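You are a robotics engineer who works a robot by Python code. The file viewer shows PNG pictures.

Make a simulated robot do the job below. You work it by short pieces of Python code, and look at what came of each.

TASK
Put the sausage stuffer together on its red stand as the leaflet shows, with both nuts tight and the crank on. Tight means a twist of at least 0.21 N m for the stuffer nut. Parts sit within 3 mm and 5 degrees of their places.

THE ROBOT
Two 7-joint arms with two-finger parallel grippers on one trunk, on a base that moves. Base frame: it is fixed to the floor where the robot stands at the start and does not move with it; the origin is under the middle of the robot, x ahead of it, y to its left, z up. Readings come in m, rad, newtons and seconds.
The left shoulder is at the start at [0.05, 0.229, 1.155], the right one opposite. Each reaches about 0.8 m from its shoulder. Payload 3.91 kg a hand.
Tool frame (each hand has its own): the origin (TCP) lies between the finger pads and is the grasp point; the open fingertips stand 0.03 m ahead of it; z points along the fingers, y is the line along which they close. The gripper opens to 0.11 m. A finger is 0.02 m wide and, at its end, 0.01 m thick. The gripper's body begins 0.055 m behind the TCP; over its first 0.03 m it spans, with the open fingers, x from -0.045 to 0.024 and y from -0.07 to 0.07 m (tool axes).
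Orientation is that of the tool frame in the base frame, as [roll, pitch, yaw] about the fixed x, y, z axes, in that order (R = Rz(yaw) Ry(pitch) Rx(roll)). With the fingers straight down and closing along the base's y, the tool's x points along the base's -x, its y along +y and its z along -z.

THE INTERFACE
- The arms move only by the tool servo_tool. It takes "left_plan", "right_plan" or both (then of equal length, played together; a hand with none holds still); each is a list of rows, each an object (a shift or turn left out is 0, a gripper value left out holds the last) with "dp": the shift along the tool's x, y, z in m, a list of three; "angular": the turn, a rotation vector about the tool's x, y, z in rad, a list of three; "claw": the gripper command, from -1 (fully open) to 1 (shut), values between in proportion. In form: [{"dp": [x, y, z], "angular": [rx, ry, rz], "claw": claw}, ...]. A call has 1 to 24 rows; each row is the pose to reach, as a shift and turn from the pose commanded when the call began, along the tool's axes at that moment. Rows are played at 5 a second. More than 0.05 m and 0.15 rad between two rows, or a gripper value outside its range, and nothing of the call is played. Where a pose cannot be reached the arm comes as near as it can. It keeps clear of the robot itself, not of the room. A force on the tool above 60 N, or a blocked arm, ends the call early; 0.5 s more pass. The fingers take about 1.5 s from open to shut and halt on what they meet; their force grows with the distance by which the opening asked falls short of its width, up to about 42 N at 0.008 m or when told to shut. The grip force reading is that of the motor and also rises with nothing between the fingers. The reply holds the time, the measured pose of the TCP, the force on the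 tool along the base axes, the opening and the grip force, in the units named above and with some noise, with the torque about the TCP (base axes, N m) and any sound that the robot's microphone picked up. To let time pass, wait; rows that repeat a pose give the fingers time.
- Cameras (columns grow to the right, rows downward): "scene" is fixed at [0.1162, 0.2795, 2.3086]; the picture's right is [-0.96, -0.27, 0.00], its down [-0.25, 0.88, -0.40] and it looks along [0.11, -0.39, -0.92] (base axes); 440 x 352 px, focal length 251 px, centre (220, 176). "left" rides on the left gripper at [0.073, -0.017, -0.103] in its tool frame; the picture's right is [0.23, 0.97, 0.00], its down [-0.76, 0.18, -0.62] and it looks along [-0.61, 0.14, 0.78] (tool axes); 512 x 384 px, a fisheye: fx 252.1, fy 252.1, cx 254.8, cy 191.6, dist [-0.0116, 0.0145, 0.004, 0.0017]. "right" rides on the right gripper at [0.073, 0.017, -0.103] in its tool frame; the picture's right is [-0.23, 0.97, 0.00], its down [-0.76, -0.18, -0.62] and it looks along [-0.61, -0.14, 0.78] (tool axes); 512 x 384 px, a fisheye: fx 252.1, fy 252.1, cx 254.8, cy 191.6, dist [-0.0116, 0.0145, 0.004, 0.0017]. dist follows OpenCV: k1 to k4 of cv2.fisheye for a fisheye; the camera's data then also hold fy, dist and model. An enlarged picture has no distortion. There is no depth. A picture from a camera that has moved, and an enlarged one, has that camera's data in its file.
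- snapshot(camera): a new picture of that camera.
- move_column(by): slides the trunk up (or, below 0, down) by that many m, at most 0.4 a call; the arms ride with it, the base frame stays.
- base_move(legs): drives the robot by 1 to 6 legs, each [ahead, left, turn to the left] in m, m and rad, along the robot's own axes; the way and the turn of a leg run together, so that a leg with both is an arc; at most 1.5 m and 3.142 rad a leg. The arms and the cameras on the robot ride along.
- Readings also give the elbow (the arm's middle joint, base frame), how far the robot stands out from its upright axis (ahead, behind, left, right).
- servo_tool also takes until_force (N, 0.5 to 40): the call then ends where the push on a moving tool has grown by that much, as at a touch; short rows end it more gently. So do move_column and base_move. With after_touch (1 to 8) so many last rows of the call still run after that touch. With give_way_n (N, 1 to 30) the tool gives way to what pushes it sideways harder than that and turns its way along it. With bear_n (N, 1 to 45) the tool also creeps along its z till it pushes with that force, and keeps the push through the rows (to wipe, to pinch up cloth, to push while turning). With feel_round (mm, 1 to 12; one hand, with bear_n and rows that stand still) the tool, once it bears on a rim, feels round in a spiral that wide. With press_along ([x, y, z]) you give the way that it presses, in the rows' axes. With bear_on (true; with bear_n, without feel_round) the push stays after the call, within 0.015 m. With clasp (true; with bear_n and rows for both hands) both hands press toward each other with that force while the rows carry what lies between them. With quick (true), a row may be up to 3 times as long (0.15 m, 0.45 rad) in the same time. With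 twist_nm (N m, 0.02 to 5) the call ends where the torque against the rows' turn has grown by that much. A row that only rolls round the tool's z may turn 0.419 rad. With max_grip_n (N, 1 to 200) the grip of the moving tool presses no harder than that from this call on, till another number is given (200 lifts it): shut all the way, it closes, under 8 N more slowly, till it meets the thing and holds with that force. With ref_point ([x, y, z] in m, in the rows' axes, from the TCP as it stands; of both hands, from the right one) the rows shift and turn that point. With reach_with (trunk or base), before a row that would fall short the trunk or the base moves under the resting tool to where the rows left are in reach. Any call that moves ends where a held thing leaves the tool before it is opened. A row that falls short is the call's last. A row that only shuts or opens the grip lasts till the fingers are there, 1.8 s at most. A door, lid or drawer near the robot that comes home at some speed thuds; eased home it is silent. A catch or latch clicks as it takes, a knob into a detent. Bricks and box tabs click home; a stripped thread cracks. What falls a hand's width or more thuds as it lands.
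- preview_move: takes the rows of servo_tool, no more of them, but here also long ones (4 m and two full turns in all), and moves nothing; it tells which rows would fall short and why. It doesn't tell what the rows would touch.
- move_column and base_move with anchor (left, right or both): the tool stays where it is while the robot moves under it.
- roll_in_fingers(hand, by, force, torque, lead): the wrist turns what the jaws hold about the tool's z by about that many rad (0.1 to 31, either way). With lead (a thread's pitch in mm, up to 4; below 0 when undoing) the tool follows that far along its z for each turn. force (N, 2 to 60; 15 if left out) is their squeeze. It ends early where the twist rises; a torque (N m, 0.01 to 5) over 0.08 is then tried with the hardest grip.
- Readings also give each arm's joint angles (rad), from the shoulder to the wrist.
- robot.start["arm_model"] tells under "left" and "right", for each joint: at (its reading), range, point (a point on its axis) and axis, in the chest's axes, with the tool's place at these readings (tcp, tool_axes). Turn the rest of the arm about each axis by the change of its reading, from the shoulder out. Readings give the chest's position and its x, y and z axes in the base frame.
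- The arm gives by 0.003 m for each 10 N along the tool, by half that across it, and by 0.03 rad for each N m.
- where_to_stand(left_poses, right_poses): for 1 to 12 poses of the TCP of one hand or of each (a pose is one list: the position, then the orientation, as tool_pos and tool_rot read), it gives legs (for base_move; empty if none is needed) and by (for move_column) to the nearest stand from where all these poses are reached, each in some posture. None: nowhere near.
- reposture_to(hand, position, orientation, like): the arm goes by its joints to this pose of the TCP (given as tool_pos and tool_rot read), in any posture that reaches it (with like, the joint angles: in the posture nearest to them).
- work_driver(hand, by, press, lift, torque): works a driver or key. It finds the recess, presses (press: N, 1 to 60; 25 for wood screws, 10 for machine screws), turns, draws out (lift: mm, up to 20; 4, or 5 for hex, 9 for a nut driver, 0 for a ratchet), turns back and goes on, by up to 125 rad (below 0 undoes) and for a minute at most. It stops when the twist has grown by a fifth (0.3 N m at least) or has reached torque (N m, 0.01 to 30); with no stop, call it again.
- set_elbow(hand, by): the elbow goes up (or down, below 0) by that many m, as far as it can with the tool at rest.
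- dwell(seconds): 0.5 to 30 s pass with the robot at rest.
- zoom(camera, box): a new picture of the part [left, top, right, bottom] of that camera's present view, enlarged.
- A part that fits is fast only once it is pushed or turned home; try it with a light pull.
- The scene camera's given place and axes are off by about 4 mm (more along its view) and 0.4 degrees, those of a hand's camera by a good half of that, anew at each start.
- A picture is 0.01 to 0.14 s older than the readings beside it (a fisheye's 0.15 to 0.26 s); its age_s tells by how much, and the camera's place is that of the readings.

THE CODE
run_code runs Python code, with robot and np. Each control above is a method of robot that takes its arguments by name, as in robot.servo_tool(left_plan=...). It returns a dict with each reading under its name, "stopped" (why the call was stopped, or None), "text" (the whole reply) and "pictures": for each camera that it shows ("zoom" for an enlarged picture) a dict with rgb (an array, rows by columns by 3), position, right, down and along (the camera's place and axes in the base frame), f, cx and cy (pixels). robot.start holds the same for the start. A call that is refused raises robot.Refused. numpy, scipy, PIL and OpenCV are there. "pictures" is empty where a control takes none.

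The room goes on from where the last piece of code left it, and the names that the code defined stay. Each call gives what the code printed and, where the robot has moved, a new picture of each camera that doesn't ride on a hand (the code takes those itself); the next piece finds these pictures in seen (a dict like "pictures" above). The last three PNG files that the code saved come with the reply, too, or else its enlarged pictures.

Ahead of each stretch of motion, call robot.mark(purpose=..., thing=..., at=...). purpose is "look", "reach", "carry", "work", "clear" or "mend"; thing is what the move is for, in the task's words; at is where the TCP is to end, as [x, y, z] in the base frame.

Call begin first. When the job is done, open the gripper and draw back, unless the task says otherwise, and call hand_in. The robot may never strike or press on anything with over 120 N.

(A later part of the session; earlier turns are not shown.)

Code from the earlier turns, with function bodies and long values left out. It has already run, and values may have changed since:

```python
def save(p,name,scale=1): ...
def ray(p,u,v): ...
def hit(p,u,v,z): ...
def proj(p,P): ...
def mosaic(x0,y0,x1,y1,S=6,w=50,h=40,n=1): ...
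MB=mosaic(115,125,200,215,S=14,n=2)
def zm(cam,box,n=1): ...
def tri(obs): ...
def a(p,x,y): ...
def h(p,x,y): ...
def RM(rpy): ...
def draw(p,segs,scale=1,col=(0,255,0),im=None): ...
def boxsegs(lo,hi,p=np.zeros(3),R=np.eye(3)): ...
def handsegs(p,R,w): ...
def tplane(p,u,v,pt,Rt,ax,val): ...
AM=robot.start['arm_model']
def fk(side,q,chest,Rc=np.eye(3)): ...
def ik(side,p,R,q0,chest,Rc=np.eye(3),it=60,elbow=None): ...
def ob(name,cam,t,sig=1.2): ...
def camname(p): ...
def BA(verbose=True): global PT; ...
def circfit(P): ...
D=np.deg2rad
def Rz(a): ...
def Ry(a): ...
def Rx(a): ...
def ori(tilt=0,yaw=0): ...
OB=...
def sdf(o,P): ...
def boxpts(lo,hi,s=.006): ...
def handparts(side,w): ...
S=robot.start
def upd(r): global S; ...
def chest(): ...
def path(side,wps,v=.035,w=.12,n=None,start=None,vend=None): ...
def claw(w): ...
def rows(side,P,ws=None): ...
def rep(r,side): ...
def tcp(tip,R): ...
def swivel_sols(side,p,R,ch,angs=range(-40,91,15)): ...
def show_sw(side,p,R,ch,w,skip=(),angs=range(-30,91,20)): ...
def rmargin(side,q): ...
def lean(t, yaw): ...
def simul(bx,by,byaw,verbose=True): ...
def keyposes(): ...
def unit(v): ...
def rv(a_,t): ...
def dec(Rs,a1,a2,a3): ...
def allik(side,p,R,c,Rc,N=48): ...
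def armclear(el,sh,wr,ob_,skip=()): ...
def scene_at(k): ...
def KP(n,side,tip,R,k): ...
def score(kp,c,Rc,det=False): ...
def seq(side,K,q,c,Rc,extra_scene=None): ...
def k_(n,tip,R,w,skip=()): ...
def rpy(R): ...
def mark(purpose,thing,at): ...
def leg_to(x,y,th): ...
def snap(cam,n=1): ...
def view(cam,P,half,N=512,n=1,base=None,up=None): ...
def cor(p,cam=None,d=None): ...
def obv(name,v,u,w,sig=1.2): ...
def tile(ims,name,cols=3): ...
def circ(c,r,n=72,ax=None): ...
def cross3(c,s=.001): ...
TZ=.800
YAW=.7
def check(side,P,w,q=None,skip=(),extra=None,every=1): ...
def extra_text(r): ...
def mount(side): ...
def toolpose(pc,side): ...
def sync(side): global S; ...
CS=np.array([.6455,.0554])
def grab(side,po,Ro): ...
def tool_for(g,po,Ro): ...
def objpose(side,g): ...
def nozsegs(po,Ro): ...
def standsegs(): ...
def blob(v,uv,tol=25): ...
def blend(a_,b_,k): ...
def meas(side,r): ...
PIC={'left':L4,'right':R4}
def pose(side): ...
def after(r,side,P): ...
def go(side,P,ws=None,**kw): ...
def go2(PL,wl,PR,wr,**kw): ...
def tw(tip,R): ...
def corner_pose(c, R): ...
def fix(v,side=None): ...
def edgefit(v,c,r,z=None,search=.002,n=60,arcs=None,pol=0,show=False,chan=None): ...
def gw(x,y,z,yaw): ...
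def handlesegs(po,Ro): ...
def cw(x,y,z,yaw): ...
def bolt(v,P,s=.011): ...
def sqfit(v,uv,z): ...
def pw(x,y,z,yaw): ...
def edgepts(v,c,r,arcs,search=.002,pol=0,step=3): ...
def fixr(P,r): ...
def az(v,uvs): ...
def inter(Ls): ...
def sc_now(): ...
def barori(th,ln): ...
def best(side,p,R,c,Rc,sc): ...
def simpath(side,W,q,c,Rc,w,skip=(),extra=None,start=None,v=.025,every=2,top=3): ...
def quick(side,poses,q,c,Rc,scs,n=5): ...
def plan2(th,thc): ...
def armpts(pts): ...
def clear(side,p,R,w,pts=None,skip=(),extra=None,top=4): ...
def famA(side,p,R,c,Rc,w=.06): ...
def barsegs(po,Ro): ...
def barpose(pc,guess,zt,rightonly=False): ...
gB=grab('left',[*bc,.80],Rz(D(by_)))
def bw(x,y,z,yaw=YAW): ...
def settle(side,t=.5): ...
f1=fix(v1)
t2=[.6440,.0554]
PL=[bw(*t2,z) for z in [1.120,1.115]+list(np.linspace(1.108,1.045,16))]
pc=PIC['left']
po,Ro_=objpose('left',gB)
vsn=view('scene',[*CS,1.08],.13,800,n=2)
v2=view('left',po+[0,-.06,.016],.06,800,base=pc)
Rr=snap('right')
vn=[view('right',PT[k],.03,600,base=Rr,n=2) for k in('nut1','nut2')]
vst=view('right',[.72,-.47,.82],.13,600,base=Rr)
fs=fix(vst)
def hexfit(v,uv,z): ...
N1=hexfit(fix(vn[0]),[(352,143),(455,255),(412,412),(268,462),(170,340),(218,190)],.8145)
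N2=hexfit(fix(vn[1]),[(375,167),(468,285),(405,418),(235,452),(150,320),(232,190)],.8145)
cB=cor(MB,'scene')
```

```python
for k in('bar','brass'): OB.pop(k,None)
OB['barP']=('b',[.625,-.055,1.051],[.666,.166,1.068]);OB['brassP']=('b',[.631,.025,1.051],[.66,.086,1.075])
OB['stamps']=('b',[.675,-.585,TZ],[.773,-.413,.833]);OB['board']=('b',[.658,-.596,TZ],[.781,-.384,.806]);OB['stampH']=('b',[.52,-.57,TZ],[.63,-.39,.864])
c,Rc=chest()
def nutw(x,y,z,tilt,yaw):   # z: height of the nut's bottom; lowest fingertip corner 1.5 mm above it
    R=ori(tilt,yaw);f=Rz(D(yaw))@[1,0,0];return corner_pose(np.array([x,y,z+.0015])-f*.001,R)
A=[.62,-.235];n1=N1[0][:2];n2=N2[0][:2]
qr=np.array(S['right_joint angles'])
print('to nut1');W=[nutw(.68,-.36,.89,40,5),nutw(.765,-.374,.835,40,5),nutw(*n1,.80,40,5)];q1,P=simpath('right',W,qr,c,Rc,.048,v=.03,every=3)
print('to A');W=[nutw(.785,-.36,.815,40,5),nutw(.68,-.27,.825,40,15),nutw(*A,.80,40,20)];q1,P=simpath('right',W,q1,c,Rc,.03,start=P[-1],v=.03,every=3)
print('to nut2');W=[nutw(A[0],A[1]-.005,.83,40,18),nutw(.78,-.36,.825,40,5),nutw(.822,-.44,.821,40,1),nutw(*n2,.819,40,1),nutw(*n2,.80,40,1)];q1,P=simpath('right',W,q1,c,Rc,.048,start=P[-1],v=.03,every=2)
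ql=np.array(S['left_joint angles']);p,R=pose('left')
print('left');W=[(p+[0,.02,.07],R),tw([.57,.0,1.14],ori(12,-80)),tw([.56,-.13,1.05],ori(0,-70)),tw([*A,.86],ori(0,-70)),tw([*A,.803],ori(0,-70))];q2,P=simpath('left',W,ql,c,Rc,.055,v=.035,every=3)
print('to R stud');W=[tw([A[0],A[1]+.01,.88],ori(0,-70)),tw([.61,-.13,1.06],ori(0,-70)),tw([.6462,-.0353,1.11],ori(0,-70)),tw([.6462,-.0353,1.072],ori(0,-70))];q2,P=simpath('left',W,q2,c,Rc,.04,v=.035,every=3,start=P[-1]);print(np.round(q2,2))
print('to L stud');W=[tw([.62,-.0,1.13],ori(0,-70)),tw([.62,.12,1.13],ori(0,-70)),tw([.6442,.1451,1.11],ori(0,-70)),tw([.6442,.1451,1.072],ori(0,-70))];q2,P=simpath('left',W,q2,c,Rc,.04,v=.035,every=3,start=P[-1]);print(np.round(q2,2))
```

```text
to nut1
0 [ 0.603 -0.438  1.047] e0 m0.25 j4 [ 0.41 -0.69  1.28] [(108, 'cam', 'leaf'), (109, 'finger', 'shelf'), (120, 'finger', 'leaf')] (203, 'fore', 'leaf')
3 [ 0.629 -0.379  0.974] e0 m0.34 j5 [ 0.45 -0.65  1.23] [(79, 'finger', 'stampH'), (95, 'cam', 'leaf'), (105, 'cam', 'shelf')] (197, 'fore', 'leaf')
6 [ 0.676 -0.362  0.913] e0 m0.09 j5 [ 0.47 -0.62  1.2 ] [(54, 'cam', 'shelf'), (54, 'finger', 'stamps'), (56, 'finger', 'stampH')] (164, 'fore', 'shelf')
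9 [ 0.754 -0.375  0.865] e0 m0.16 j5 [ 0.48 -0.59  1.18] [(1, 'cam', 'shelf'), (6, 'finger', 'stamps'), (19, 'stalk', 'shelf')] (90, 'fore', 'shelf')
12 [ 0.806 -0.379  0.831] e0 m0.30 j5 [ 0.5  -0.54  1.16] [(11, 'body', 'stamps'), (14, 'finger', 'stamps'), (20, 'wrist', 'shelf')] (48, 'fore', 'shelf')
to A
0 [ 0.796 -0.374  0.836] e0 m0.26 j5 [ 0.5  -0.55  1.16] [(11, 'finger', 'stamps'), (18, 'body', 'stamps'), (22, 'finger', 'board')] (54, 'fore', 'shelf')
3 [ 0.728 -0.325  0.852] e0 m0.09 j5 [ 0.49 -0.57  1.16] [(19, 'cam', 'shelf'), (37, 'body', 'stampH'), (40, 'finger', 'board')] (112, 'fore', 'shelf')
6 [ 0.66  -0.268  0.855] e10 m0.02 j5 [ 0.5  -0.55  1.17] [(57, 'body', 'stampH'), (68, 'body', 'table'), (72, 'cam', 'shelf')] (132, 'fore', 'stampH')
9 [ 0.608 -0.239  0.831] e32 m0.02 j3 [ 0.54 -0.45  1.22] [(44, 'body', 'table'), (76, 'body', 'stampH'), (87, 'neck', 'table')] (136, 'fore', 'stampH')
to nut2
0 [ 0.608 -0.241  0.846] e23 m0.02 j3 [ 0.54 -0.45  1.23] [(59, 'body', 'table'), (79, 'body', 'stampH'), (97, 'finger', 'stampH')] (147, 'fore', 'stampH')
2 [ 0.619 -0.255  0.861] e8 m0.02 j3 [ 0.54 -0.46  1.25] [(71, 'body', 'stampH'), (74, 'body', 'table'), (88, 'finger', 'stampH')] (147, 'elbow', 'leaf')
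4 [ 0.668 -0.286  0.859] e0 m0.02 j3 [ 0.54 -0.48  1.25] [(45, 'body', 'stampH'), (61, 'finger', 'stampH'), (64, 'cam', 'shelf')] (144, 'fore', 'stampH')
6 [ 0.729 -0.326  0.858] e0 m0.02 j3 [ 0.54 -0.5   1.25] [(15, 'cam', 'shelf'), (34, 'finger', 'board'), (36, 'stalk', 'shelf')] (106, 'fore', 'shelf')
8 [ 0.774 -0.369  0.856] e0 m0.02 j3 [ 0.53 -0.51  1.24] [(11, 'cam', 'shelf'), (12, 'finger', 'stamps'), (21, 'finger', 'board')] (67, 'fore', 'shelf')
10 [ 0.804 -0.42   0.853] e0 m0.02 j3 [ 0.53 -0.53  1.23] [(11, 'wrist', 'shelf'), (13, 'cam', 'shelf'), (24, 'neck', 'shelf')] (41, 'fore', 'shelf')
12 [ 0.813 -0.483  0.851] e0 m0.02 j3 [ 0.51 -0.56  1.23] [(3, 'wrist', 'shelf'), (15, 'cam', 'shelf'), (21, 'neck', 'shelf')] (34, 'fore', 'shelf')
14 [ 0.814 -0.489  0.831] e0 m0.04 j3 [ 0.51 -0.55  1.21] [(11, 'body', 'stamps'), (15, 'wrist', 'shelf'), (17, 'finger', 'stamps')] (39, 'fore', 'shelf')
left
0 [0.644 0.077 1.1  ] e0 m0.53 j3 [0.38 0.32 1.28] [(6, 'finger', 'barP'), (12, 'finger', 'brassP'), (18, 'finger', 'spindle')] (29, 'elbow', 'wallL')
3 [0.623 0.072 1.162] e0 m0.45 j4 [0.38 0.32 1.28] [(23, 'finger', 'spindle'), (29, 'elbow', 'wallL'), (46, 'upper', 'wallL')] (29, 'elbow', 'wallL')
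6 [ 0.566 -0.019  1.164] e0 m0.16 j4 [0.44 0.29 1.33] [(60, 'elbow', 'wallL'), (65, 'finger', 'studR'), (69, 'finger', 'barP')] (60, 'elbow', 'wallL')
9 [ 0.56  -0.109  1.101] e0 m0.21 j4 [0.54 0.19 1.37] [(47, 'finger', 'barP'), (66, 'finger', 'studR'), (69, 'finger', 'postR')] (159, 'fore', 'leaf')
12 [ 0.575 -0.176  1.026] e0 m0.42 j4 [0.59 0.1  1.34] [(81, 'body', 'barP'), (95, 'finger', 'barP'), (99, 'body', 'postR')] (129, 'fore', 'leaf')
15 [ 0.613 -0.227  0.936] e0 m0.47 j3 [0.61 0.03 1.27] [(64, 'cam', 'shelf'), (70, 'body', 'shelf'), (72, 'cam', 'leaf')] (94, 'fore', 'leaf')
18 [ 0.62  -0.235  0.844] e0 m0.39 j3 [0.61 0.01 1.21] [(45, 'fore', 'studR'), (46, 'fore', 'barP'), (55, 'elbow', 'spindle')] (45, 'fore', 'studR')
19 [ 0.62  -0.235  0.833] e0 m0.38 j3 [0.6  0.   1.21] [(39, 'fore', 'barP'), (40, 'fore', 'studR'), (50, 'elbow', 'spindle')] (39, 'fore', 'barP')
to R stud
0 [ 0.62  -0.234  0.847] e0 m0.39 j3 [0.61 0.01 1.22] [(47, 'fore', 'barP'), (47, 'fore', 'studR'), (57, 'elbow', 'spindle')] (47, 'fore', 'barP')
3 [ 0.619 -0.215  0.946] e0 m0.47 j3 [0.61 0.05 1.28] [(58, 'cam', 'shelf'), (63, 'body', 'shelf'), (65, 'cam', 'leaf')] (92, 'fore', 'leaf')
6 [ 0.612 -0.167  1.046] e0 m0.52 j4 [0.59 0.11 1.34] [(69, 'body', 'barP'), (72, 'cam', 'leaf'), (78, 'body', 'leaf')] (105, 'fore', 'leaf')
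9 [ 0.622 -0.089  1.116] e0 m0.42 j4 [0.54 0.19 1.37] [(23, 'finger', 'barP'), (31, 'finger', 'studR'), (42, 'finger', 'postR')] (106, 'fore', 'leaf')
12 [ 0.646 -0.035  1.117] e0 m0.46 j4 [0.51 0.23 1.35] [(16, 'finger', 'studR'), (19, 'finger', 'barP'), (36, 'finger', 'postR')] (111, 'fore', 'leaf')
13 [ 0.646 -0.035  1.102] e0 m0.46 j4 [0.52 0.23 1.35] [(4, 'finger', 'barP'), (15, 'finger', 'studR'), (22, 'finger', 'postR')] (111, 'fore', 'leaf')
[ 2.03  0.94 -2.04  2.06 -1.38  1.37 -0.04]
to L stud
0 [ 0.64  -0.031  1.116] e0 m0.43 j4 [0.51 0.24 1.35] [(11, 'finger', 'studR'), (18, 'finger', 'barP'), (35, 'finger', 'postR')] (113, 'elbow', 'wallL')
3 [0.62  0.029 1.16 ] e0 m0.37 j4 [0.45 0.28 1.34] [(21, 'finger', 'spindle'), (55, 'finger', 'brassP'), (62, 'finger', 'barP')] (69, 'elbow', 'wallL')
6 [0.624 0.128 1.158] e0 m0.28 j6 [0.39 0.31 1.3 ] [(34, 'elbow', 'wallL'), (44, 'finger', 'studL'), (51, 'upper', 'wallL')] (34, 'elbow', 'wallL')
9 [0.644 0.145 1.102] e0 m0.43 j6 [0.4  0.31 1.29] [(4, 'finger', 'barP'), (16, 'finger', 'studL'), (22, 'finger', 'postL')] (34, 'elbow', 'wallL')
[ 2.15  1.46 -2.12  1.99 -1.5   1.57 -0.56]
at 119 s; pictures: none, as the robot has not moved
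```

```python
import inspect
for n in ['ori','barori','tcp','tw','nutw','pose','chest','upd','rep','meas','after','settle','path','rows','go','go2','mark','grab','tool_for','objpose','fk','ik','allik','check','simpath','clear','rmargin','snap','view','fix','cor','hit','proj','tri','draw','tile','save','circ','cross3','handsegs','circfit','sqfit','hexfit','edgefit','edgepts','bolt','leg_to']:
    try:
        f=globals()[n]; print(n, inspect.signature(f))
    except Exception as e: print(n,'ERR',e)
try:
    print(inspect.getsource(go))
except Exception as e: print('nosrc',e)
print(pose('left'),pose('right'))
print(list(OB.keys()))
```

```text
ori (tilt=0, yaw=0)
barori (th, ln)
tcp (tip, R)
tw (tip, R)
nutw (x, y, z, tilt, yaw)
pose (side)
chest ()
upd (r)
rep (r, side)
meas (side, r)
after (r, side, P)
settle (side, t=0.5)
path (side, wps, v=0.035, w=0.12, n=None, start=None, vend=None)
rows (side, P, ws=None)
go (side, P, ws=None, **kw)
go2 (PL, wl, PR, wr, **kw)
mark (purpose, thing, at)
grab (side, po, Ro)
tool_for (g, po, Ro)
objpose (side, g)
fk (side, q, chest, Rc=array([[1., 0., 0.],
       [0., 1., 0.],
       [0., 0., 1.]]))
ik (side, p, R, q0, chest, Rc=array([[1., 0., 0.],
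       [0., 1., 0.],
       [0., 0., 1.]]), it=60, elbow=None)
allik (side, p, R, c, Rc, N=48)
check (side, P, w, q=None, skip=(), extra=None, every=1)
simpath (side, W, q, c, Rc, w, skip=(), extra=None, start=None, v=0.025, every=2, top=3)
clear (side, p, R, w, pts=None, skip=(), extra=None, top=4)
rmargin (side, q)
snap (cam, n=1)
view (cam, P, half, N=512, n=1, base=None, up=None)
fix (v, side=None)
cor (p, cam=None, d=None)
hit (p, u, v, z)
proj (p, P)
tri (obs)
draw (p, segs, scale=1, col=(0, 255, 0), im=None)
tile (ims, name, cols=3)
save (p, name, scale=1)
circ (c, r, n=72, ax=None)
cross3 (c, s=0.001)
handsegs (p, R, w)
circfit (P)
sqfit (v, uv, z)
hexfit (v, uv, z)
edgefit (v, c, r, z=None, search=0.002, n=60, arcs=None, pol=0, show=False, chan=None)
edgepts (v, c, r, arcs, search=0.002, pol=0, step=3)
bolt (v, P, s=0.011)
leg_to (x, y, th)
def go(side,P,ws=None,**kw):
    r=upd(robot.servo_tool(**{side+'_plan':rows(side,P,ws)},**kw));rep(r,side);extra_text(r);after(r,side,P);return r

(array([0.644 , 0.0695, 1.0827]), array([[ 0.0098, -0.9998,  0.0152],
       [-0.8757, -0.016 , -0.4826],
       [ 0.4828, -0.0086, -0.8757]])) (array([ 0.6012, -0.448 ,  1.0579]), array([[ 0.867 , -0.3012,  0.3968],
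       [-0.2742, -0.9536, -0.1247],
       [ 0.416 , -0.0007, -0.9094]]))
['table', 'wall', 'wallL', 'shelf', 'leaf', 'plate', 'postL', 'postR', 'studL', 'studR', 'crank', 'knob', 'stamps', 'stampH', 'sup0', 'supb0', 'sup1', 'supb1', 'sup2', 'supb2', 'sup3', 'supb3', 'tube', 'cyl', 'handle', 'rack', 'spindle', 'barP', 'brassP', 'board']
at 119 s; pictures: none, as the robot has not moved
```

```python
sc=snap('scene');save(sc,'sc.png',3)
l=snap('left');save(l,'l.png',2)
r_=snap('right');save(r_,'r.png',2)
```

```text
at 119 s; pictures: sc.png, l.png, r.png
```

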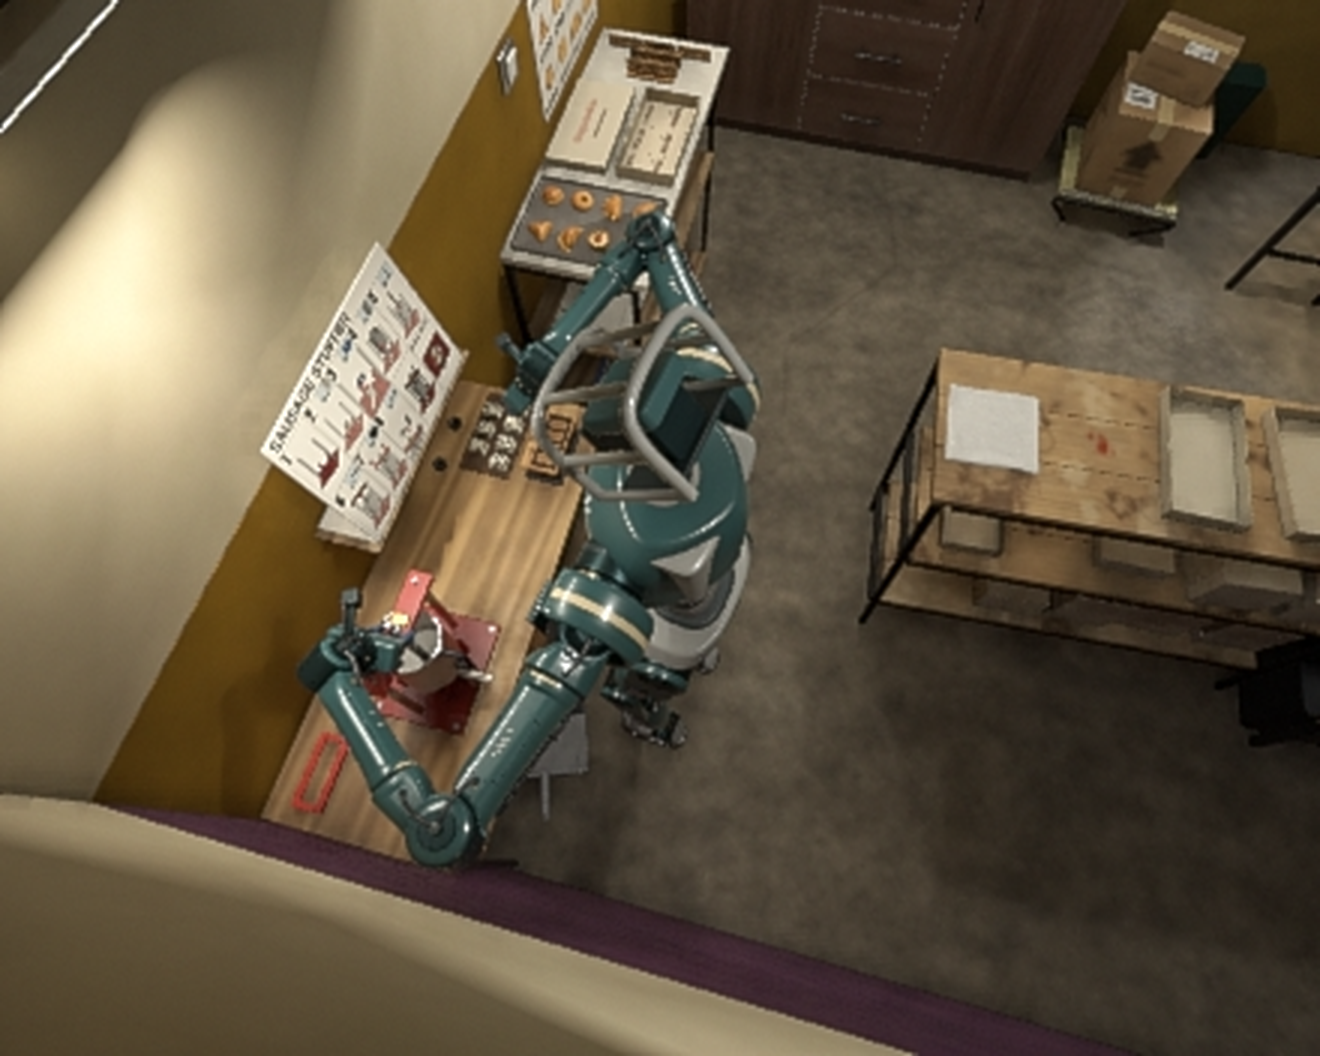

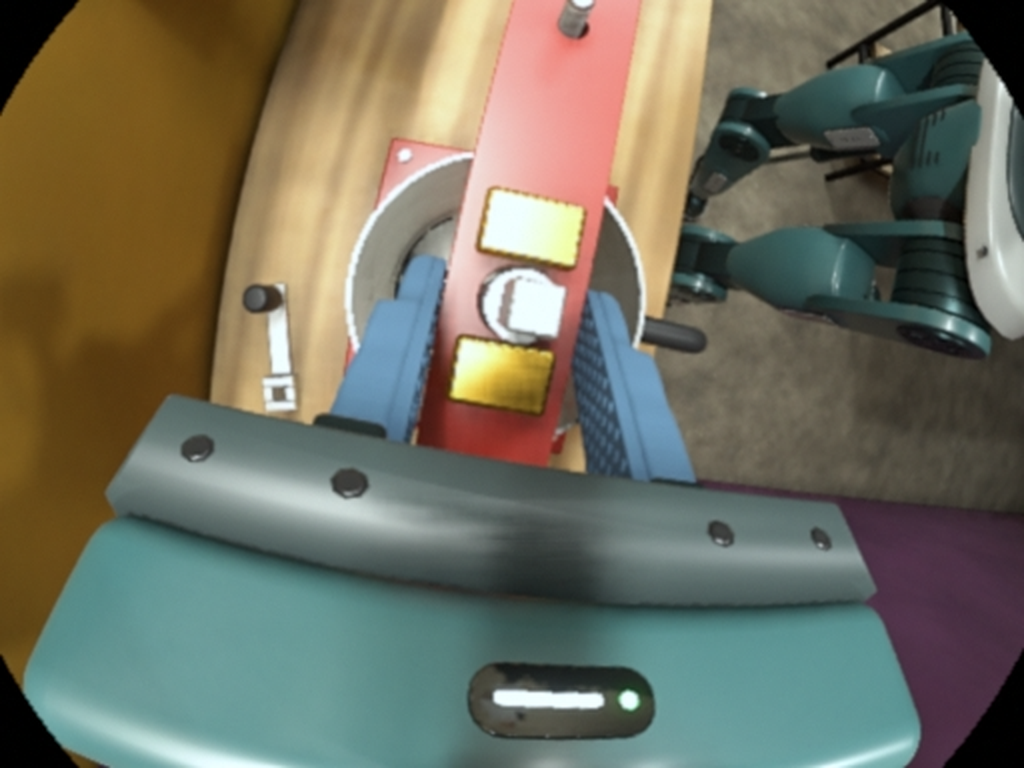

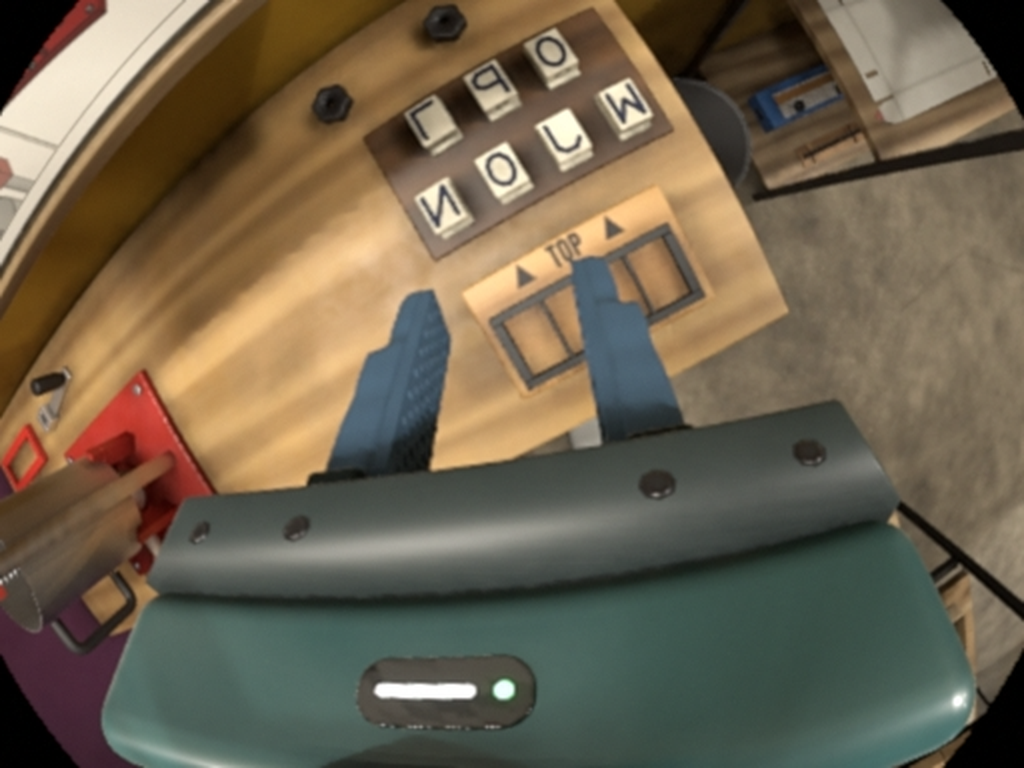

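```python
p,R=pose('left')
W=[(p+[0,.012,.04],R),(p+[0,0,.085],R)]
mark('clear','crossbar',W[-1][0])
P=[(p,R)]*3+path('left',W,v=.025)
r=go('left',P,.058)
l=snap('left');save(l,'l.png',2)
```

```text
t 121.9 stopped None pos [0.6435 0.0692 1.169 ] rot [-3.132, -0.509, -1.56] F [0.6, 0.7, 0.4] T [0.0, -0.01, -0.05] w 0.0576 grip 0.0 elb [0.3894, 0.3198, 1.2869] q [2.08, 1.494, -1.895, 1.957, -1.061, 1.415, -0.939] chest [0.2161, -0.1997, 1.2694]
  >> ["left joints allow a turn about the tool's z of: [2.094, -3.84]", 'stops so far: 1']
   left meas-aim mm [-0.6 -0.3  1.5] mrad [-5.4  1.1 -0.3]
at 122 s; pictures: scene, l.png
```

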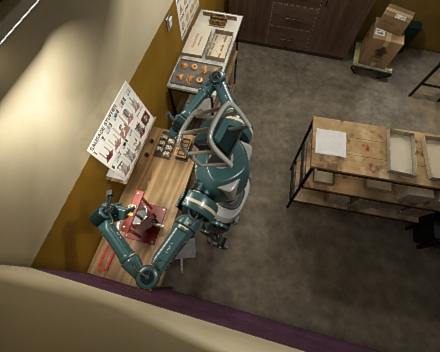

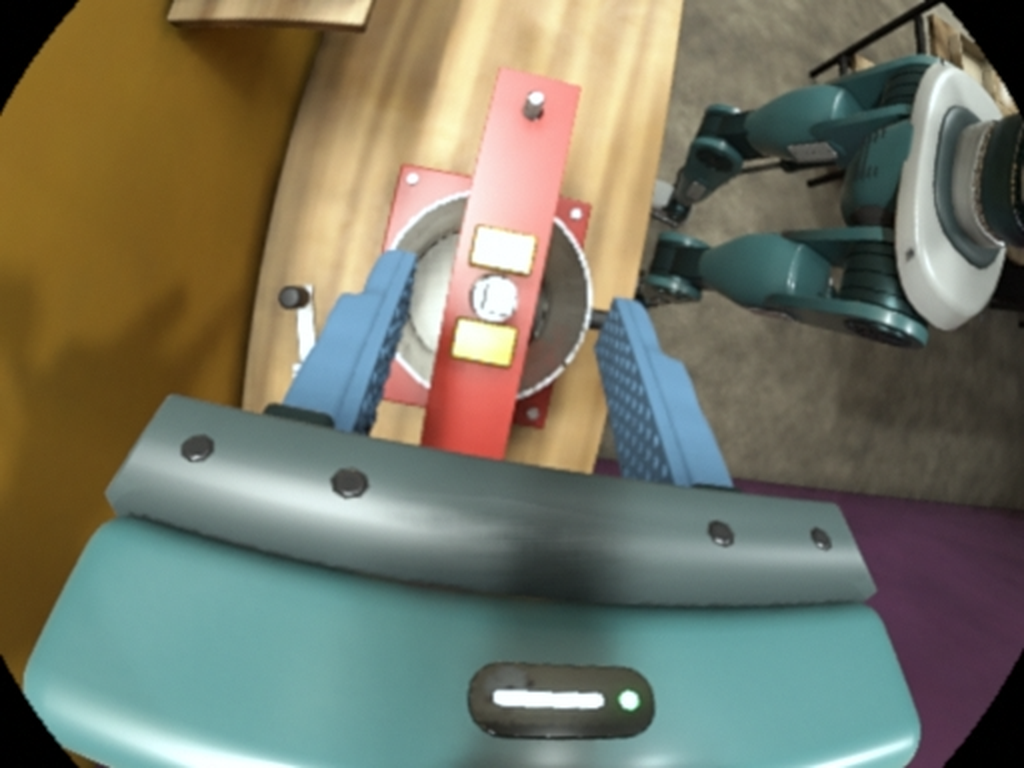

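```python
settle('left')
v1=fix(view('left',[.6462,-.0353,1.075],.03,512,n=2));v2=fix(view('left',[.6455,.0554,1.09],.03,512,n=2))
v3=view('scene',[.6455,.0554,1.06],.14,512,n=3)
bs=boxsegs([-.02,-.11,0],[.02,.11,.016],np.array([.6455,.0554,1.051]),Rz(D(.7)))
i1=draw(v1,bs+[circ([.6462,-.0353,1.0835],.004),circ([.6462,-.0353,1.067],.004)])
i2=draw(v2,bs+[circ([.6455,.0554,1.083],.009)]+boxsegs([-.00515,-.00515,0],[.00515,.00515,.025],np.array([.6455,.0554,1.083]),Rz(D(3.5))))
i3=draw(cor(v3),bs)
tile([v1,v2,v3,i1,i2,i3],'t.png')
```

```text
meas-EST [-0.4 -0.2  0.7] [-4.4  1.2 -0.8] F [-0.3, -0.7, 0.7]
at 122 s; pictures: scene, t.png
```

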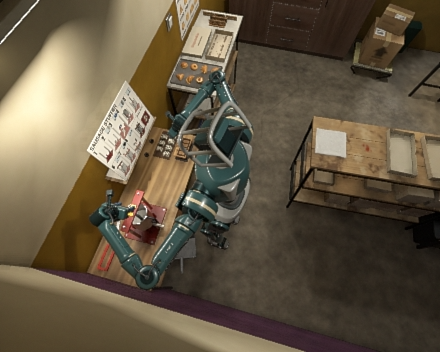

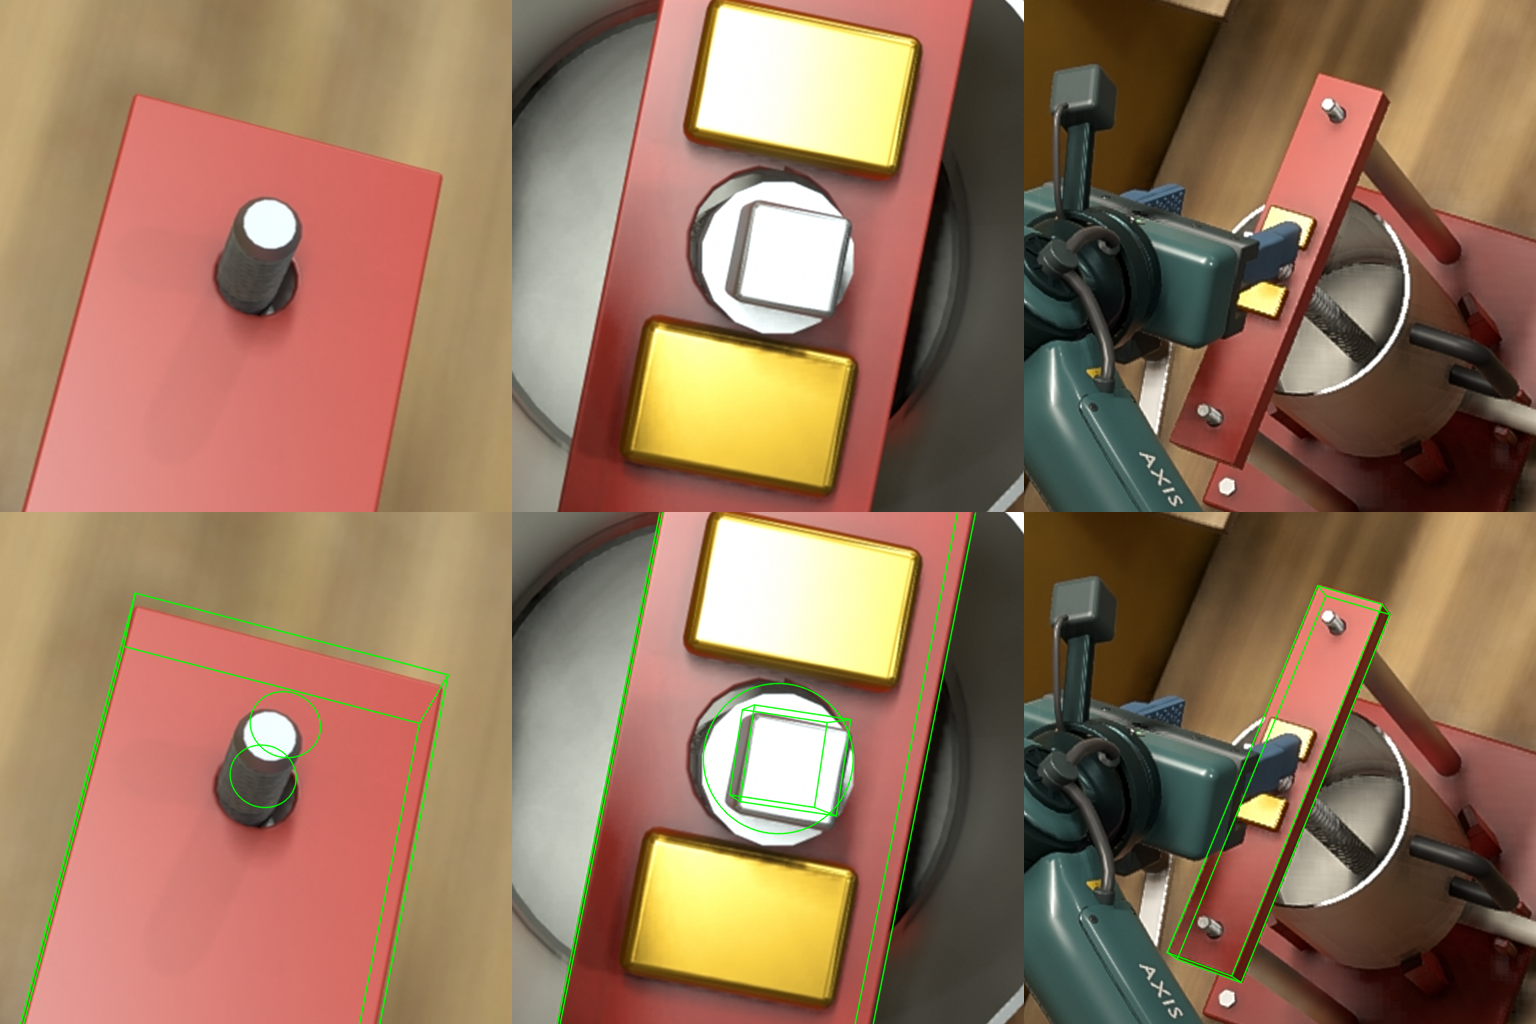

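```python
c,Rc=chest();qR=np.array(S['right_joint angles']);qL=np.array(S['left_joint angles'])
print(c,fk('right',qR,c,Rc)[2][[1,3,5]],AM['right']['range'])
N1=np.array([.8189,-.3781]);N2=np.array([.8261,-.4888])
W=[nutw(.665,-.375,.88,36,-3),nutw(.725,-.365,.822,42,4),nutw(.785,-.375,.816,42,5)]
q1,P1=simpath('right',W,qR,c,Rc,.046,every=2)
W2=[nutw(.815,-.378,.808,42,5),nutw(*N1,.8,42,5)]
q2,P2=simpath('right',W2,q1,c,Rc,.046,start=W[-1],every=2)
for A in[(.66,-.27),(.65,-.25),(.67,-.24)]:
  for yw in(0,10,25):
    W3=[nutw(.81,-.37,.811,42,5),nutw(.74,-.315,.818,42,(5+yw)/2),nutw(A[0]+.005,A[1]-.003,.812,42,yw),nutw(*A,.8,42,yw)]
    q=q2;ms=[]
    for p,R in path('right',W3,v=.025,start=W2[-1]):
        q,e,pts=ik('right',p,R,q,c,Rc);ms.append(rmargin('right',q))
    print(A,yw,min(ms),round(e*1000,1),np.round(q,2),np.round(pts[3],2))
```

```text
[ 0.2161 -0.1996  1.2694] [[ 0.2306 -0.4335  1.2694]
 [ 0.401  -0.693   1.2806]
 [ 0.525  -0.424   1.2294]] [[-1.15192, 2.96706], [-0.40143, 2.56563], [-2.56563, 2.56563], [0.03491, 2.51327], [-2.86234, 2.86234], [-2.00713, 2.00713], [-3.00197, 3.00197]]
0 [ 0.602 -0.442  1.049] e0 m0.26 j4 [ 0.41 -0.69  1.28] [(108, 'cam', 'leaf'), (110, 'finger', 'shelf'), (120, 'finger', 'leaf')] (203, 'fore', 'leaf')
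2 [ 0.61  -0.416  1.009] e0 m0.30 j4 [ 0.43 -0.67  1.25] [(105, 'cam', 'leaf'), (109, 'finger', 'shelf'), (113, 'finger', 'stampH')] (202, 'fore', 'leaf')
4 [ 0.625 -0.394  0.968] e0 m0.39 j5 [ 0.45 -0.65  1.23] [(73, 'finger', 'stampH'), (96, 'cam', 'leaf'), (103, 'cam', 'shelf')] (196, 'fore', 'leaf')
6 [ 0.644 -0.379  0.93 ] e0 m0.24 j5 [ 0.46 -0.63  1.21] [(41, 'finger', 'stampH'), (71, 'finger', 'stamps'), (77, 'cam', 'shelf')] (184, 'fore', 'shelf')
8 [ 0.667 -0.371  0.892] e0 m0.10 j5 [ 0.46 -0.62  1.18] [(30, 'finger', 'stamps'), (34, 'finger', 'stampH'), (44, 'body', 'stampH')] (158, 'fore', 'stampH')
10 [ 0.702 -0.366  0.856] e7 m0.02 j5 [ 0.48 -0.6   1.17] [(5, 'body', 'stampH'), (14, 'finger', 'stamps'), (21, 'finger', 'board')] (119, 'fore', 'stampH')
12 [ 0.744 -0.37   0.848] e0 m0.04 j5 [ 0.49 -0.58  1.17] [(6, 'finger', 'stamps'), (13, 'finger', 'board'), (20, 'cam', 'shelf')] (104, 'fore', 'shelf')
14 [ 0.771 -0.376  0.846] e0 m0.11 j5 [ 0.49 -0.57  1.18] [(4, 'finger', 'stamps'), (13, 'finger', 'board'), (20, 'cam', 'shelf')] (79, 'fore', 'shelf')
0 [ 0.78  -0.377  0.846] e0 m0.14 j5 [ 0.5  -0.56  1.18] [(4, 'finger', 'stamps'), (17, 'finger', 'board'), (21, 'cam', 'shelf')] (72, 'fore', 'shelf')
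2 [ 0.803 -0.379  0.836] e0 m0.21 j5 [ 0.5  -0.54  1.17] [(14, 'body', 'stamps'), (15, 'finger', 'stamps'), (26, 'finger', 'board')] (53, 'fore', 'shelf')
3 [ 0.805 -0.379  0.83 ] e0 m0.21 j5 [ 0.5  -0.54  1.17] [(8, 'body', 'stamps'), (13, 'finger', 'stamps'), (24, 'finger', 'board')] (54, 'fore', 'shelf')
(0.66, -0.27) 0 (np.float64(0.020000000000000018), 5) 0.2 [ 1.28  0.11 -2.29  1.64 -2.84  1.12  2.11] [ 0.52 -0.5   1.17]
(0.66, -0.27) 10 (np.float64(0.020000000000000018), 3) 14.6 [ 1.46 -0.01 -2.55  1.67 -2.84  0.93  2.33] [ 0.54 -0.46  1.22]
(0.66, -0.27) 25 (np.float64(0.020000000000000018), 5) 51.0 [ 0.82  0.47 -1.65  1.69 -2.84  0.83  1.13] [ 0.42 -0.59  1.07]
(0.65, -0.25) 0 (np.float64(0.020000000000000018), 5) 0.2 [ 1.24  0.08 -2.25  1.63 -2.84  1.18  2.09] [ 0.51 -0.49  1.16]
(0.65, -0.25) 10 (np.float64(0.020000000000000018), 3) 3.2 [ 1.45 -0.07 -2.55  1.67 -2.84  0.97  2.34] [ 0.54 -0.45  1.22]
(0.65, -0.25) 25 (np.float64(0.020000000000000018), 5) 61.7 [ 1.08  0.36 -2.01  1.7  -2.84  0.85  1.52] [ 0.47 -0.56  1.12]
(0.67, -0.24) 0 (np.float64(0.020000000000000018), 5) 0.2 [ 1.18  0.09 -2.15  1.55 -2.84  1.15  1.97] [ 0.51 -0.49  1.14]
(0.67, -0.24) 10 (np.float64(0.020000000000000018), 5) 1.6 [ 1.36  0.02 -2.39  1.59 -2.84  0.96  2.12] [ 0.53 -0.47  1.19]
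(0.67, -0.24) 25 (np.float64(0.020000000000000018), 5) 44.9 [ 1.11  0.3  -2.02  1.62 -2.84  0.8   1.52] [ 0.48 -0.55  1.13]
at 122 s; pictures: none, as the robot has not moved
```

```python
def show(side,pr,c=c,Rc=Rc,lab=''):
    o=allik(side,*pr,c,Rc,N=72)
    if o is None: print(lab,'unreach');return
    Q,el,mg,sh,wr=o
    for nm,sel in(('A',Q[:,5]>0),('B',Q[:,5]<0)):
        k=np.where(sel&(mg>0.03))[0]
        k=k[np.argsort(el[k,2])]
        print(lab,nm,[(tuple(np.round(el[i],2).tolist()),round(float(mg[i]),2)) for i in k[::max(1,len(k)//7)]])
show('right',nutw(*N1,.8,42,5),lab='n1')
show('right',nutw(*N2,.8,44,1),lab='n2')
show('right',nutw(.725,-.35,.822,42,0),lab='mid')
for yw in(-30,-15,0,15):
    show('right',nutw(.66,-.27,.8,42,yw),lab='A%d'%yw)
```

```text
n1 A [((0.43, -0.54, 1.06), 0.05), ((0.44, -0.55, 1.08), 0.09), ((0.46, -0.55, 1.1), 0.13), ((0.47, -0.55, 1.12), 0.17), ((0.49, -0.55, 1.14), 0.19), ((0.5, -0.54, 1.16), 0.21), ((0.51, -0.53, 1.18), 0.21), ((0.52, -0.52, 1.19), 0.18)]
n1 B [((0.39, -0.45, 1.0), 0.06), ((0.39, -0.48, 1.01), 0.19), ((0.41, -0.51, 1.02), 0.38), ((0.43, -0.54, 1.06), 0.64), ((0.46, -0.55, 1.1), 0.74), ((0.49, -0.55, 1.14), 0.68), ((0.51, -0.53, 1.18), 0.34)]
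n2 A [((0.39, -0.54, 1.02), 0.05), ((0.39, -0.56, 1.03), 0.1), ((0.4, -0.57, 1.05), 0.13), ((0.41, -0.58, 1.07), 0.16), ((0.42, -0.59, 1.09), 0.19), ((0.44, -0.6, 1.11), 0.2), ((0.45, -0.6, 1.13), 0.19), ((0.46, -0.6, 1.15), 0.17), ((0.48, -0.59, 1.17), 0.13), ((0.49, -0.58, 1.18), 0.06)]
n2 B [((0.38, -0.46, 1.0), 0.06), ((0.39, -0.41, 1.01), 0.22), ((0.41, -0.38, 1.02), 0.1), ((0.39, -0.56, 1.03), 0.26), ((0.41, -0.58, 1.07), 0.54), ((0.44, -0.6, 1.11), 0.85), ((0.46, -0.6, 1.15), 0.66), ((0.49, -0.58, 1.18), 0.29), ((0.51, -0.56, 1.2), 0.03)]
mid A [((0.5, -0.56, 1.19), 0.03), ((0.51, -0.55, 1.2), 0.05), ((0.52, -0.54, 1.22), 0.06), ((0.52, -0.53, 1.23), 0.06), ((0.53, -0.52, 1.24), 0.06)]
mid B [((0.29, -0.41, 0.97), 0.1), ((0.31, -0.48, 0.97), 0.39), ((0.35, -0.53, 1.0), 0.68), ((0.39, -0.57, 1.04), 0.84), ((0.43, -0.59, 1.09), 0.88), ((0.48, -0.58, 1.15), 0.6), ((0.51, -0.55, 1.2), 0.27)]
A-30 A [((0.29, -0.38, 0.97), 0.23), ((0.32, -0.4, 0.97), 0.31), ((0.27, -0.34, 0.98), 0.1), ((0.35, -0.43, 0.98), 0.13), ((0.5, -0.46, 1.11), 0.14), ((0.52, -0.44, 1.15), 0.32), ((0.53, -0.41, 1.19), 0.18)]
A-30 B [((0.29, -0.38, 0.97), 0.23), ((0.28, -0.35, 0.97), 0.15), ((0.26, -0.32, 0.98), 0.05), ((0.39, -0.46, 1.0), 0.45), ((0.44, -0.47, 1.04), 0.43), ((0.48, -0.47, 1.09), 0.46), ((0.51, -0.45, 1.14), 0.37), ((0.53, -0.41, 1.19), 0.18)]
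A-15 A [((0.28, -0.41, 0.96), 0.28), ((0.29, -0.42, 0.96), 0.23), ((0.3, -0.44, 0.97), 0.19), ((0.31, -0.45, 0.97), 0.15), ((0.33, -0.46, 0.98), 0.1), ((0.34, -0.47, 0.98), 0.05), ((0.5, -0.49, 1.12), 0.04), ((0.51, -0.48, 1.15), 0.14), ((0.53, -0.46, 1.17), 0.23), ((0.53, -0.43, 1.2), 0.12)]
A-15 B [((0.28, -0.41, 0.96), 0.35), ((0.3, -0.44, 0.97), 0.43), ((0.33, -0.46, 0.98), 0.49), ((0.35, -0.48, 0.99), 0.55), ((0.41, -0.51, 1.02), 0.6), ((0.46, -0.51, 1.07), 0.6), ((0.5, -0.49, 1.12), 0.5), ((0.53, -0.46, 1.17), 0.24)]
A0 A [((0.26, -0.42, 0.96), 0.1), ((0.25, -0.41, 0.96), 0.13), ((0.27, -0.44, 0.96), 0.08), ((0.24, -0.39, 0.96), 0.15), ((0.28, -0.45, 0.96), 0.05), ((0.24, -0.38, 0.96), 0.17), ((0.23, -0.36, 0.97), 0.19), ((0.23, -0.34, 0.97), 0.13), ((0.22, -0.32, 0.98), 0.07), ((0.52, -0.49, 1.17), 0.03), ((0.53, -0.48, 1.19), 0.06), ((0.53, -0.47, 1.2), 0.09), ((0.53, -0.45, 1.21), 0.06)]
A0 B [((0.26, -0.42, 0.96), 0.4), ((0.28, -0.45, 0.96), 0.49), ((0.31, -0.48, 0.97), 0.57), ((0.33, -0.5, 0.98), 0.63), ((0.39, -0.53, 1.02), 0.71), ((0.44, -0.54, 1.07), 0.72), ((0.49, -0.53, 1.12), 0.53), ((0.52, -0.49, 1.17), 0.25)]
A15 A []
A15 B [((0.25, -0.43, 0.96), 0.07), ((0.29, -0.49, 0.97), 0.39), ((0.31, -0.52, 0.98), 0.54), ((0.37, -0.56, 1.02), 0.8), ((0.42, -0.57, 1.07), 0.82), ((0.47, -0.56, 1.12), 0.57), ((0.51, -0.53, 1.17), 0.27)]
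at 122 s; pictures: none, as the robot has not moved
```

```python
Wa=[nutw(.665,-.365,.89,35,-15),nutw(.735,-.355,.828,42,-10),nutw(.80,-.376,.82,42,2)]
Wb=[nutw(*N1,.8,42,3)]
A=(.665,-.275)
Wc=[nutw(.812,-.372,.812,42,2),nutw(.745,-.325,.82,42,-10),nutw(A[0]+.006,A[1]-.004,.812,42,-18),nutw(*A,.8,42,-18)]
Wd=[nutw(A[0]-.005,A[1],.822,42,-18),nutw(.75,-.33,.825,43,-8),nutw(.818,-.40,.82,44,-2),nutw(.818,-.4885,.82,44,0)]
We=[nutw(*N2,.8,44,0)]
Wf=[nutw(N2[0],N2[1]+.005,.812,44,0),nutw(.822,-.40,.814,44,-2),nutw(.75,-.33,.818,44,-10),nutw(A[0]+.006,A[1]-.004,.812,44,-18),nutw(*A,.8,44,-18)]
q=qR;st=None
for nm,W,w in(('a',Wa,.044),('b',Wb,.044),('c',Wc,.03),('d',Wd,.044),('e',We,.044),('f',Wf,.03)):
    print(nm);q,P=simpath('right',W,q,c,Rc,w,start=st,every=2);st=W[-1]
allW=Wa+Wb+Wc+Wd+We+Wf
pv=robot.preview_move(right_plan=rows('right',allW));print(pv['text'])
```

```text
a
0 [ 0.602 -0.441  1.049] e0 m0.26 j4 [ 0.41 -0.69  1.28] [(108, 'cam', 'leaf'), (110, 'finger', 'shelf'), (120, 'finger', 'leaf')] (202, 'fore', 'leaf')
2 [ 0.611 -0.409  1.01 ] e0 m0.31 j4 [ 0.44 -0.66  1.25] [(105, 'cam', 'leaf'), (106, 'finger', 'shelf'), (114, 'finger', 'stampH')] (198, 'fore', 'leaf')
4 [ 0.628 -0.382  0.97 ] e0 m0.42 j4 [ 0.47 -0.63  1.23] [(75, 'finger', 'stampH'), (95, 'cam', 'leaf'), (103, 'cam', 'shelf')] (189, 'fore', 'leaf')
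6 [ 0.649 -0.365  0.932] e0 m0.31 j5 [ 0.48 -0.61  1.2 ] [(42, 'finger', 'stampH'), (75, 'finger', 'stamps'), (76, 'cam', 'shelf')] (175, 'fore', 'shelf')
8 [ 0.677 -0.357  0.893] e0 m0.18 j5 [ 0.49 -0.59  1.18] [(36, 'finger', 'stampH'), (37, 'finger', 'stamps'), (50, 'body', 'stampH')] (152, 'fore', 'shelf')
10 [ 0.716 -0.353  0.86 ] e0 m0.09 j5 [ 0.49 -0.56  1.16] [(25, 'finger', 'board'), (26, 'finger', 'stamps'), (28, 'body', 'stampH')] (125, 'fore', 'stampH')
12 [ 0.759 -0.363  0.852] e0 m0.11 j5 [ 0.49 -0.56  1.17] [(15, 'cam', 'shelf'), (15, 'finger', 'stamps'), (17, 'finger', 'board')] (90, 'fore', 'shelf')
14 [ 0.786 -0.376  0.85 ] e0 m0.17 j5 [ 0.5  -0.56  1.17] [(11, 'finger', 'stamps'), (16, 'cam', 'shelf'), (24, 'finger', 'board')] (66, 'fore', 'shelf')
b
0 [ 0.791 -0.377  0.845] e0 m0.18 j5 [ 0.5  -0.55  1.17] [(11, 'finger', 'stamps'), (21, 'cam', 'shelf'), (24, 'body', 'stamps')] (62, 'fore', 'shelf')
2 [ 0.805 -0.379  0.83 ] e0 m0.20 j5 [ 0.5  -0.54  1.16] [(9, 'body', 'stamps'), (12, 'finger', 'stamps'), (23, 'finger', 'board')] (54, 'fore', 'shelf')
c
0 [ 0.801 -0.375  0.839] e0 m0.20 j5 [ 0.5  -0.54  1.16] [(15, 'finger', 'stamps'), (19, 'body', 'stamps'), (26, 'wrist', 'shelf')] (55, 'fore', 'shelf')
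2 [ 0.77  -0.35   0.848] e0 m0.14 j5 [ 0.5  -0.54  1.16] [(16, 'finger', 'board'), (18, 'cam', 'shelf'), (32, 'finger', 'stamps')] (81, 'fore', 'shelf')
4 [ 0.728 -0.32   0.85 ] e0 m0.10 j5 [ 0.5  -0.53  1.15] [(28, 'cam', 'shelf'), (40, 'finger', 'board'), (43, 'body', 'stampH')] (116, 'fore', 'shelf')
6 [ 0.685 -0.292  0.848] e0 m0.07 j5 [ 0.5  -0.51  1.14] [(59, 'body', 'stampH'), (59, 'body', 'table'), (65, 'cam', 'shelf')] (139, 'fore', 'stampH')
8 [ 0.655 -0.273  0.838] e0 m0.05 j5 [ 0.49 -0.5   1.12] [(49, 'body', 'table'), (77, 'body', 'stampH'), (81, 'finger', 'board')] (139, 'fore', 'stampH')
9 [ 0.652 -0.271  0.83 ] e0 m0.04 j5 [ 0.49 -0.49  1.11] [(41, 'body', 'table'), (76, 'body', 'stampH'), (81, 'finger', 'board')] (134, 'fore', 'stampH')
d
0 [ 0.649 -0.271  0.842] e0 m0.05 j5 [ 0.5  -0.5   1.12] [(53, 'body', 'table'), (77, 'finger', 'board'), (80, 'body', 'stampH')] (142, 'fore', 'stampH')
2 [ 0.661 -0.279  0.854] e0 m0.05 j5 [ 0.5  -0.51  1.13] [(64, 'body', 'table'), (73, 'body', 'stampH'), (73, 'finger', 'board')] (147, 'fore', 'stampH')
4 [ 0.71  -0.309  0.855] e0 m0.07 j5 [ 0.5  -0.53  1.15] [(40, 'cam', 'shelf'), (43, 'body', 'stampH'), (46, 'finger', 'board')] (132, 'fore', 'stampH')
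6 [ 0.753 -0.341  0.855] e0 m0.09 j5 [ 0.5  -0.54  1.16] [(13, 'cam', 'shelf'), (22, 'finger', 'board'), (34, 'stalk', 'shelf')] (97, 'fore', 'shelf')
8 [ 0.792 -0.374  0.851] e0 m0.13 j5 [ 0.5  -0.55  1.16] [(13, 'finger', 'stamps'), (16, 'cam', 'shelf'), (28, 'finger', 'board')] (64, 'fore', 'shelf')
10 [ 0.803 -0.413  0.85 ] e0 m0.13 j5 [ 0.49 -0.57  1.17] [(17, 'cam', 'shelf'), (21, 'finger', 'stamps'), (25, 'body', 'stamps')] (56, 'fore', 'shelf')
12 [ 0.803 -0.46   0.85 ] e0 m0.13 j5 [ 0.48 -0.59  1.18] [(17, 'cam', 'shelf'), (21, 'finger', 'stamps'), (25, 'body', 'stamps')] (58, 'fore', 'shelf')
14 [ 0.803 -0.488  0.85 ] e0 m0.13 j5 [ 0.47 -0.61  1.18] [(17, 'cam', 'shelf'), (22, 'finger', 'stamps'), (25, 'body', 'stamps')] (58, 'fore', 'shelf')
e
0 [ 0.806 -0.489  0.845] e0 m0.13 j5 [ 0.47 -0.6   1.18] [(20, 'body', 'stamps'), (20, 'finger', 'stamps'), (22, 'cam', 'shelf')] (58, 'fore', 'shelf')
2 [ 0.811 -0.489  0.83 ] e0 m0.13 j5 [ 0.48 -0.59  1.16] [(5, 'body', 'stamps'), (14, 'finger', 'stamps'), (26, 'finger', 'wall')] (57, 'fore', 'shelf')
f
0 [ 0.811 -0.485  0.841] e0 m0.15 j5 [ 0.48 -0.59  1.17] [(16, 'body', 'stamps'), (21, 'finger', 'stamps'), (24, 'wrist', 'shelf')] (53, 'fore', 'shelf')
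2 [ 0.81  -0.443  0.843] e0 m0.14 j5 [ 0.49 -0.58  1.17] [(19, 'body', 'stamps'), (22, 'finger', 'stamps'), (23, 'wrist', 'shelf')] (53, 'fore', 'shelf')
4 [ 0.806 -0.392  0.844] e0 m0.14 j5 [ 0.5  -0.55  1.16] [(18, 'finger', 'stamps'), (20, 'body', 'stamps'), (23, 'cam', 'shelf')] (55, 'fore', 'shelf')
6 [ 0.773 -0.355  0.847] e0 m0.09 j5 [ 0.5  -0.54  1.16] [(13, 'finger', 'board'), (20, 'cam', 'shelf'), (27, 'finger', 'stamps')] (83, 'fore', 'shelf')
8 [ 0.73  -0.323  0.848] e0 m0.04 j5 [ 0.5  -0.53  1.15] [(32, 'cam', 'shelf'), (36, 'finger', 'board'), (40, 'body', 'stampH')] (119, 'fore', 'shelf')
10 [ 0.685 -0.292  0.846] e0 m0.02 j5 [ 0.5  -0.51  1.13] [(55, 'body', 'table'), (58, 'body', 'stampH'), (65, 'finger', 'board')] (134, 'fore', 'stampH')
12 [ 0.654 -0.272  0.838] e0 m0.02 j5 [ 0.5  -0.49  1.12] [(46, 'body', 'table'), (78, 'body', 'stampH'), (81, 'finger', 'board')] (137, 'fore', 'stampH')
13 [ 0.651 -0.27   0.83 ] e0 m0.02 j5 [ 0.5  -0.49  1.12] [(38, 'body', 'table'), (77, 'body', 'stampH'), (80, 'neck', 'table')] (133, 'fore', 'stampH')
every row is in reach
at 122 s; pictures: scene
```

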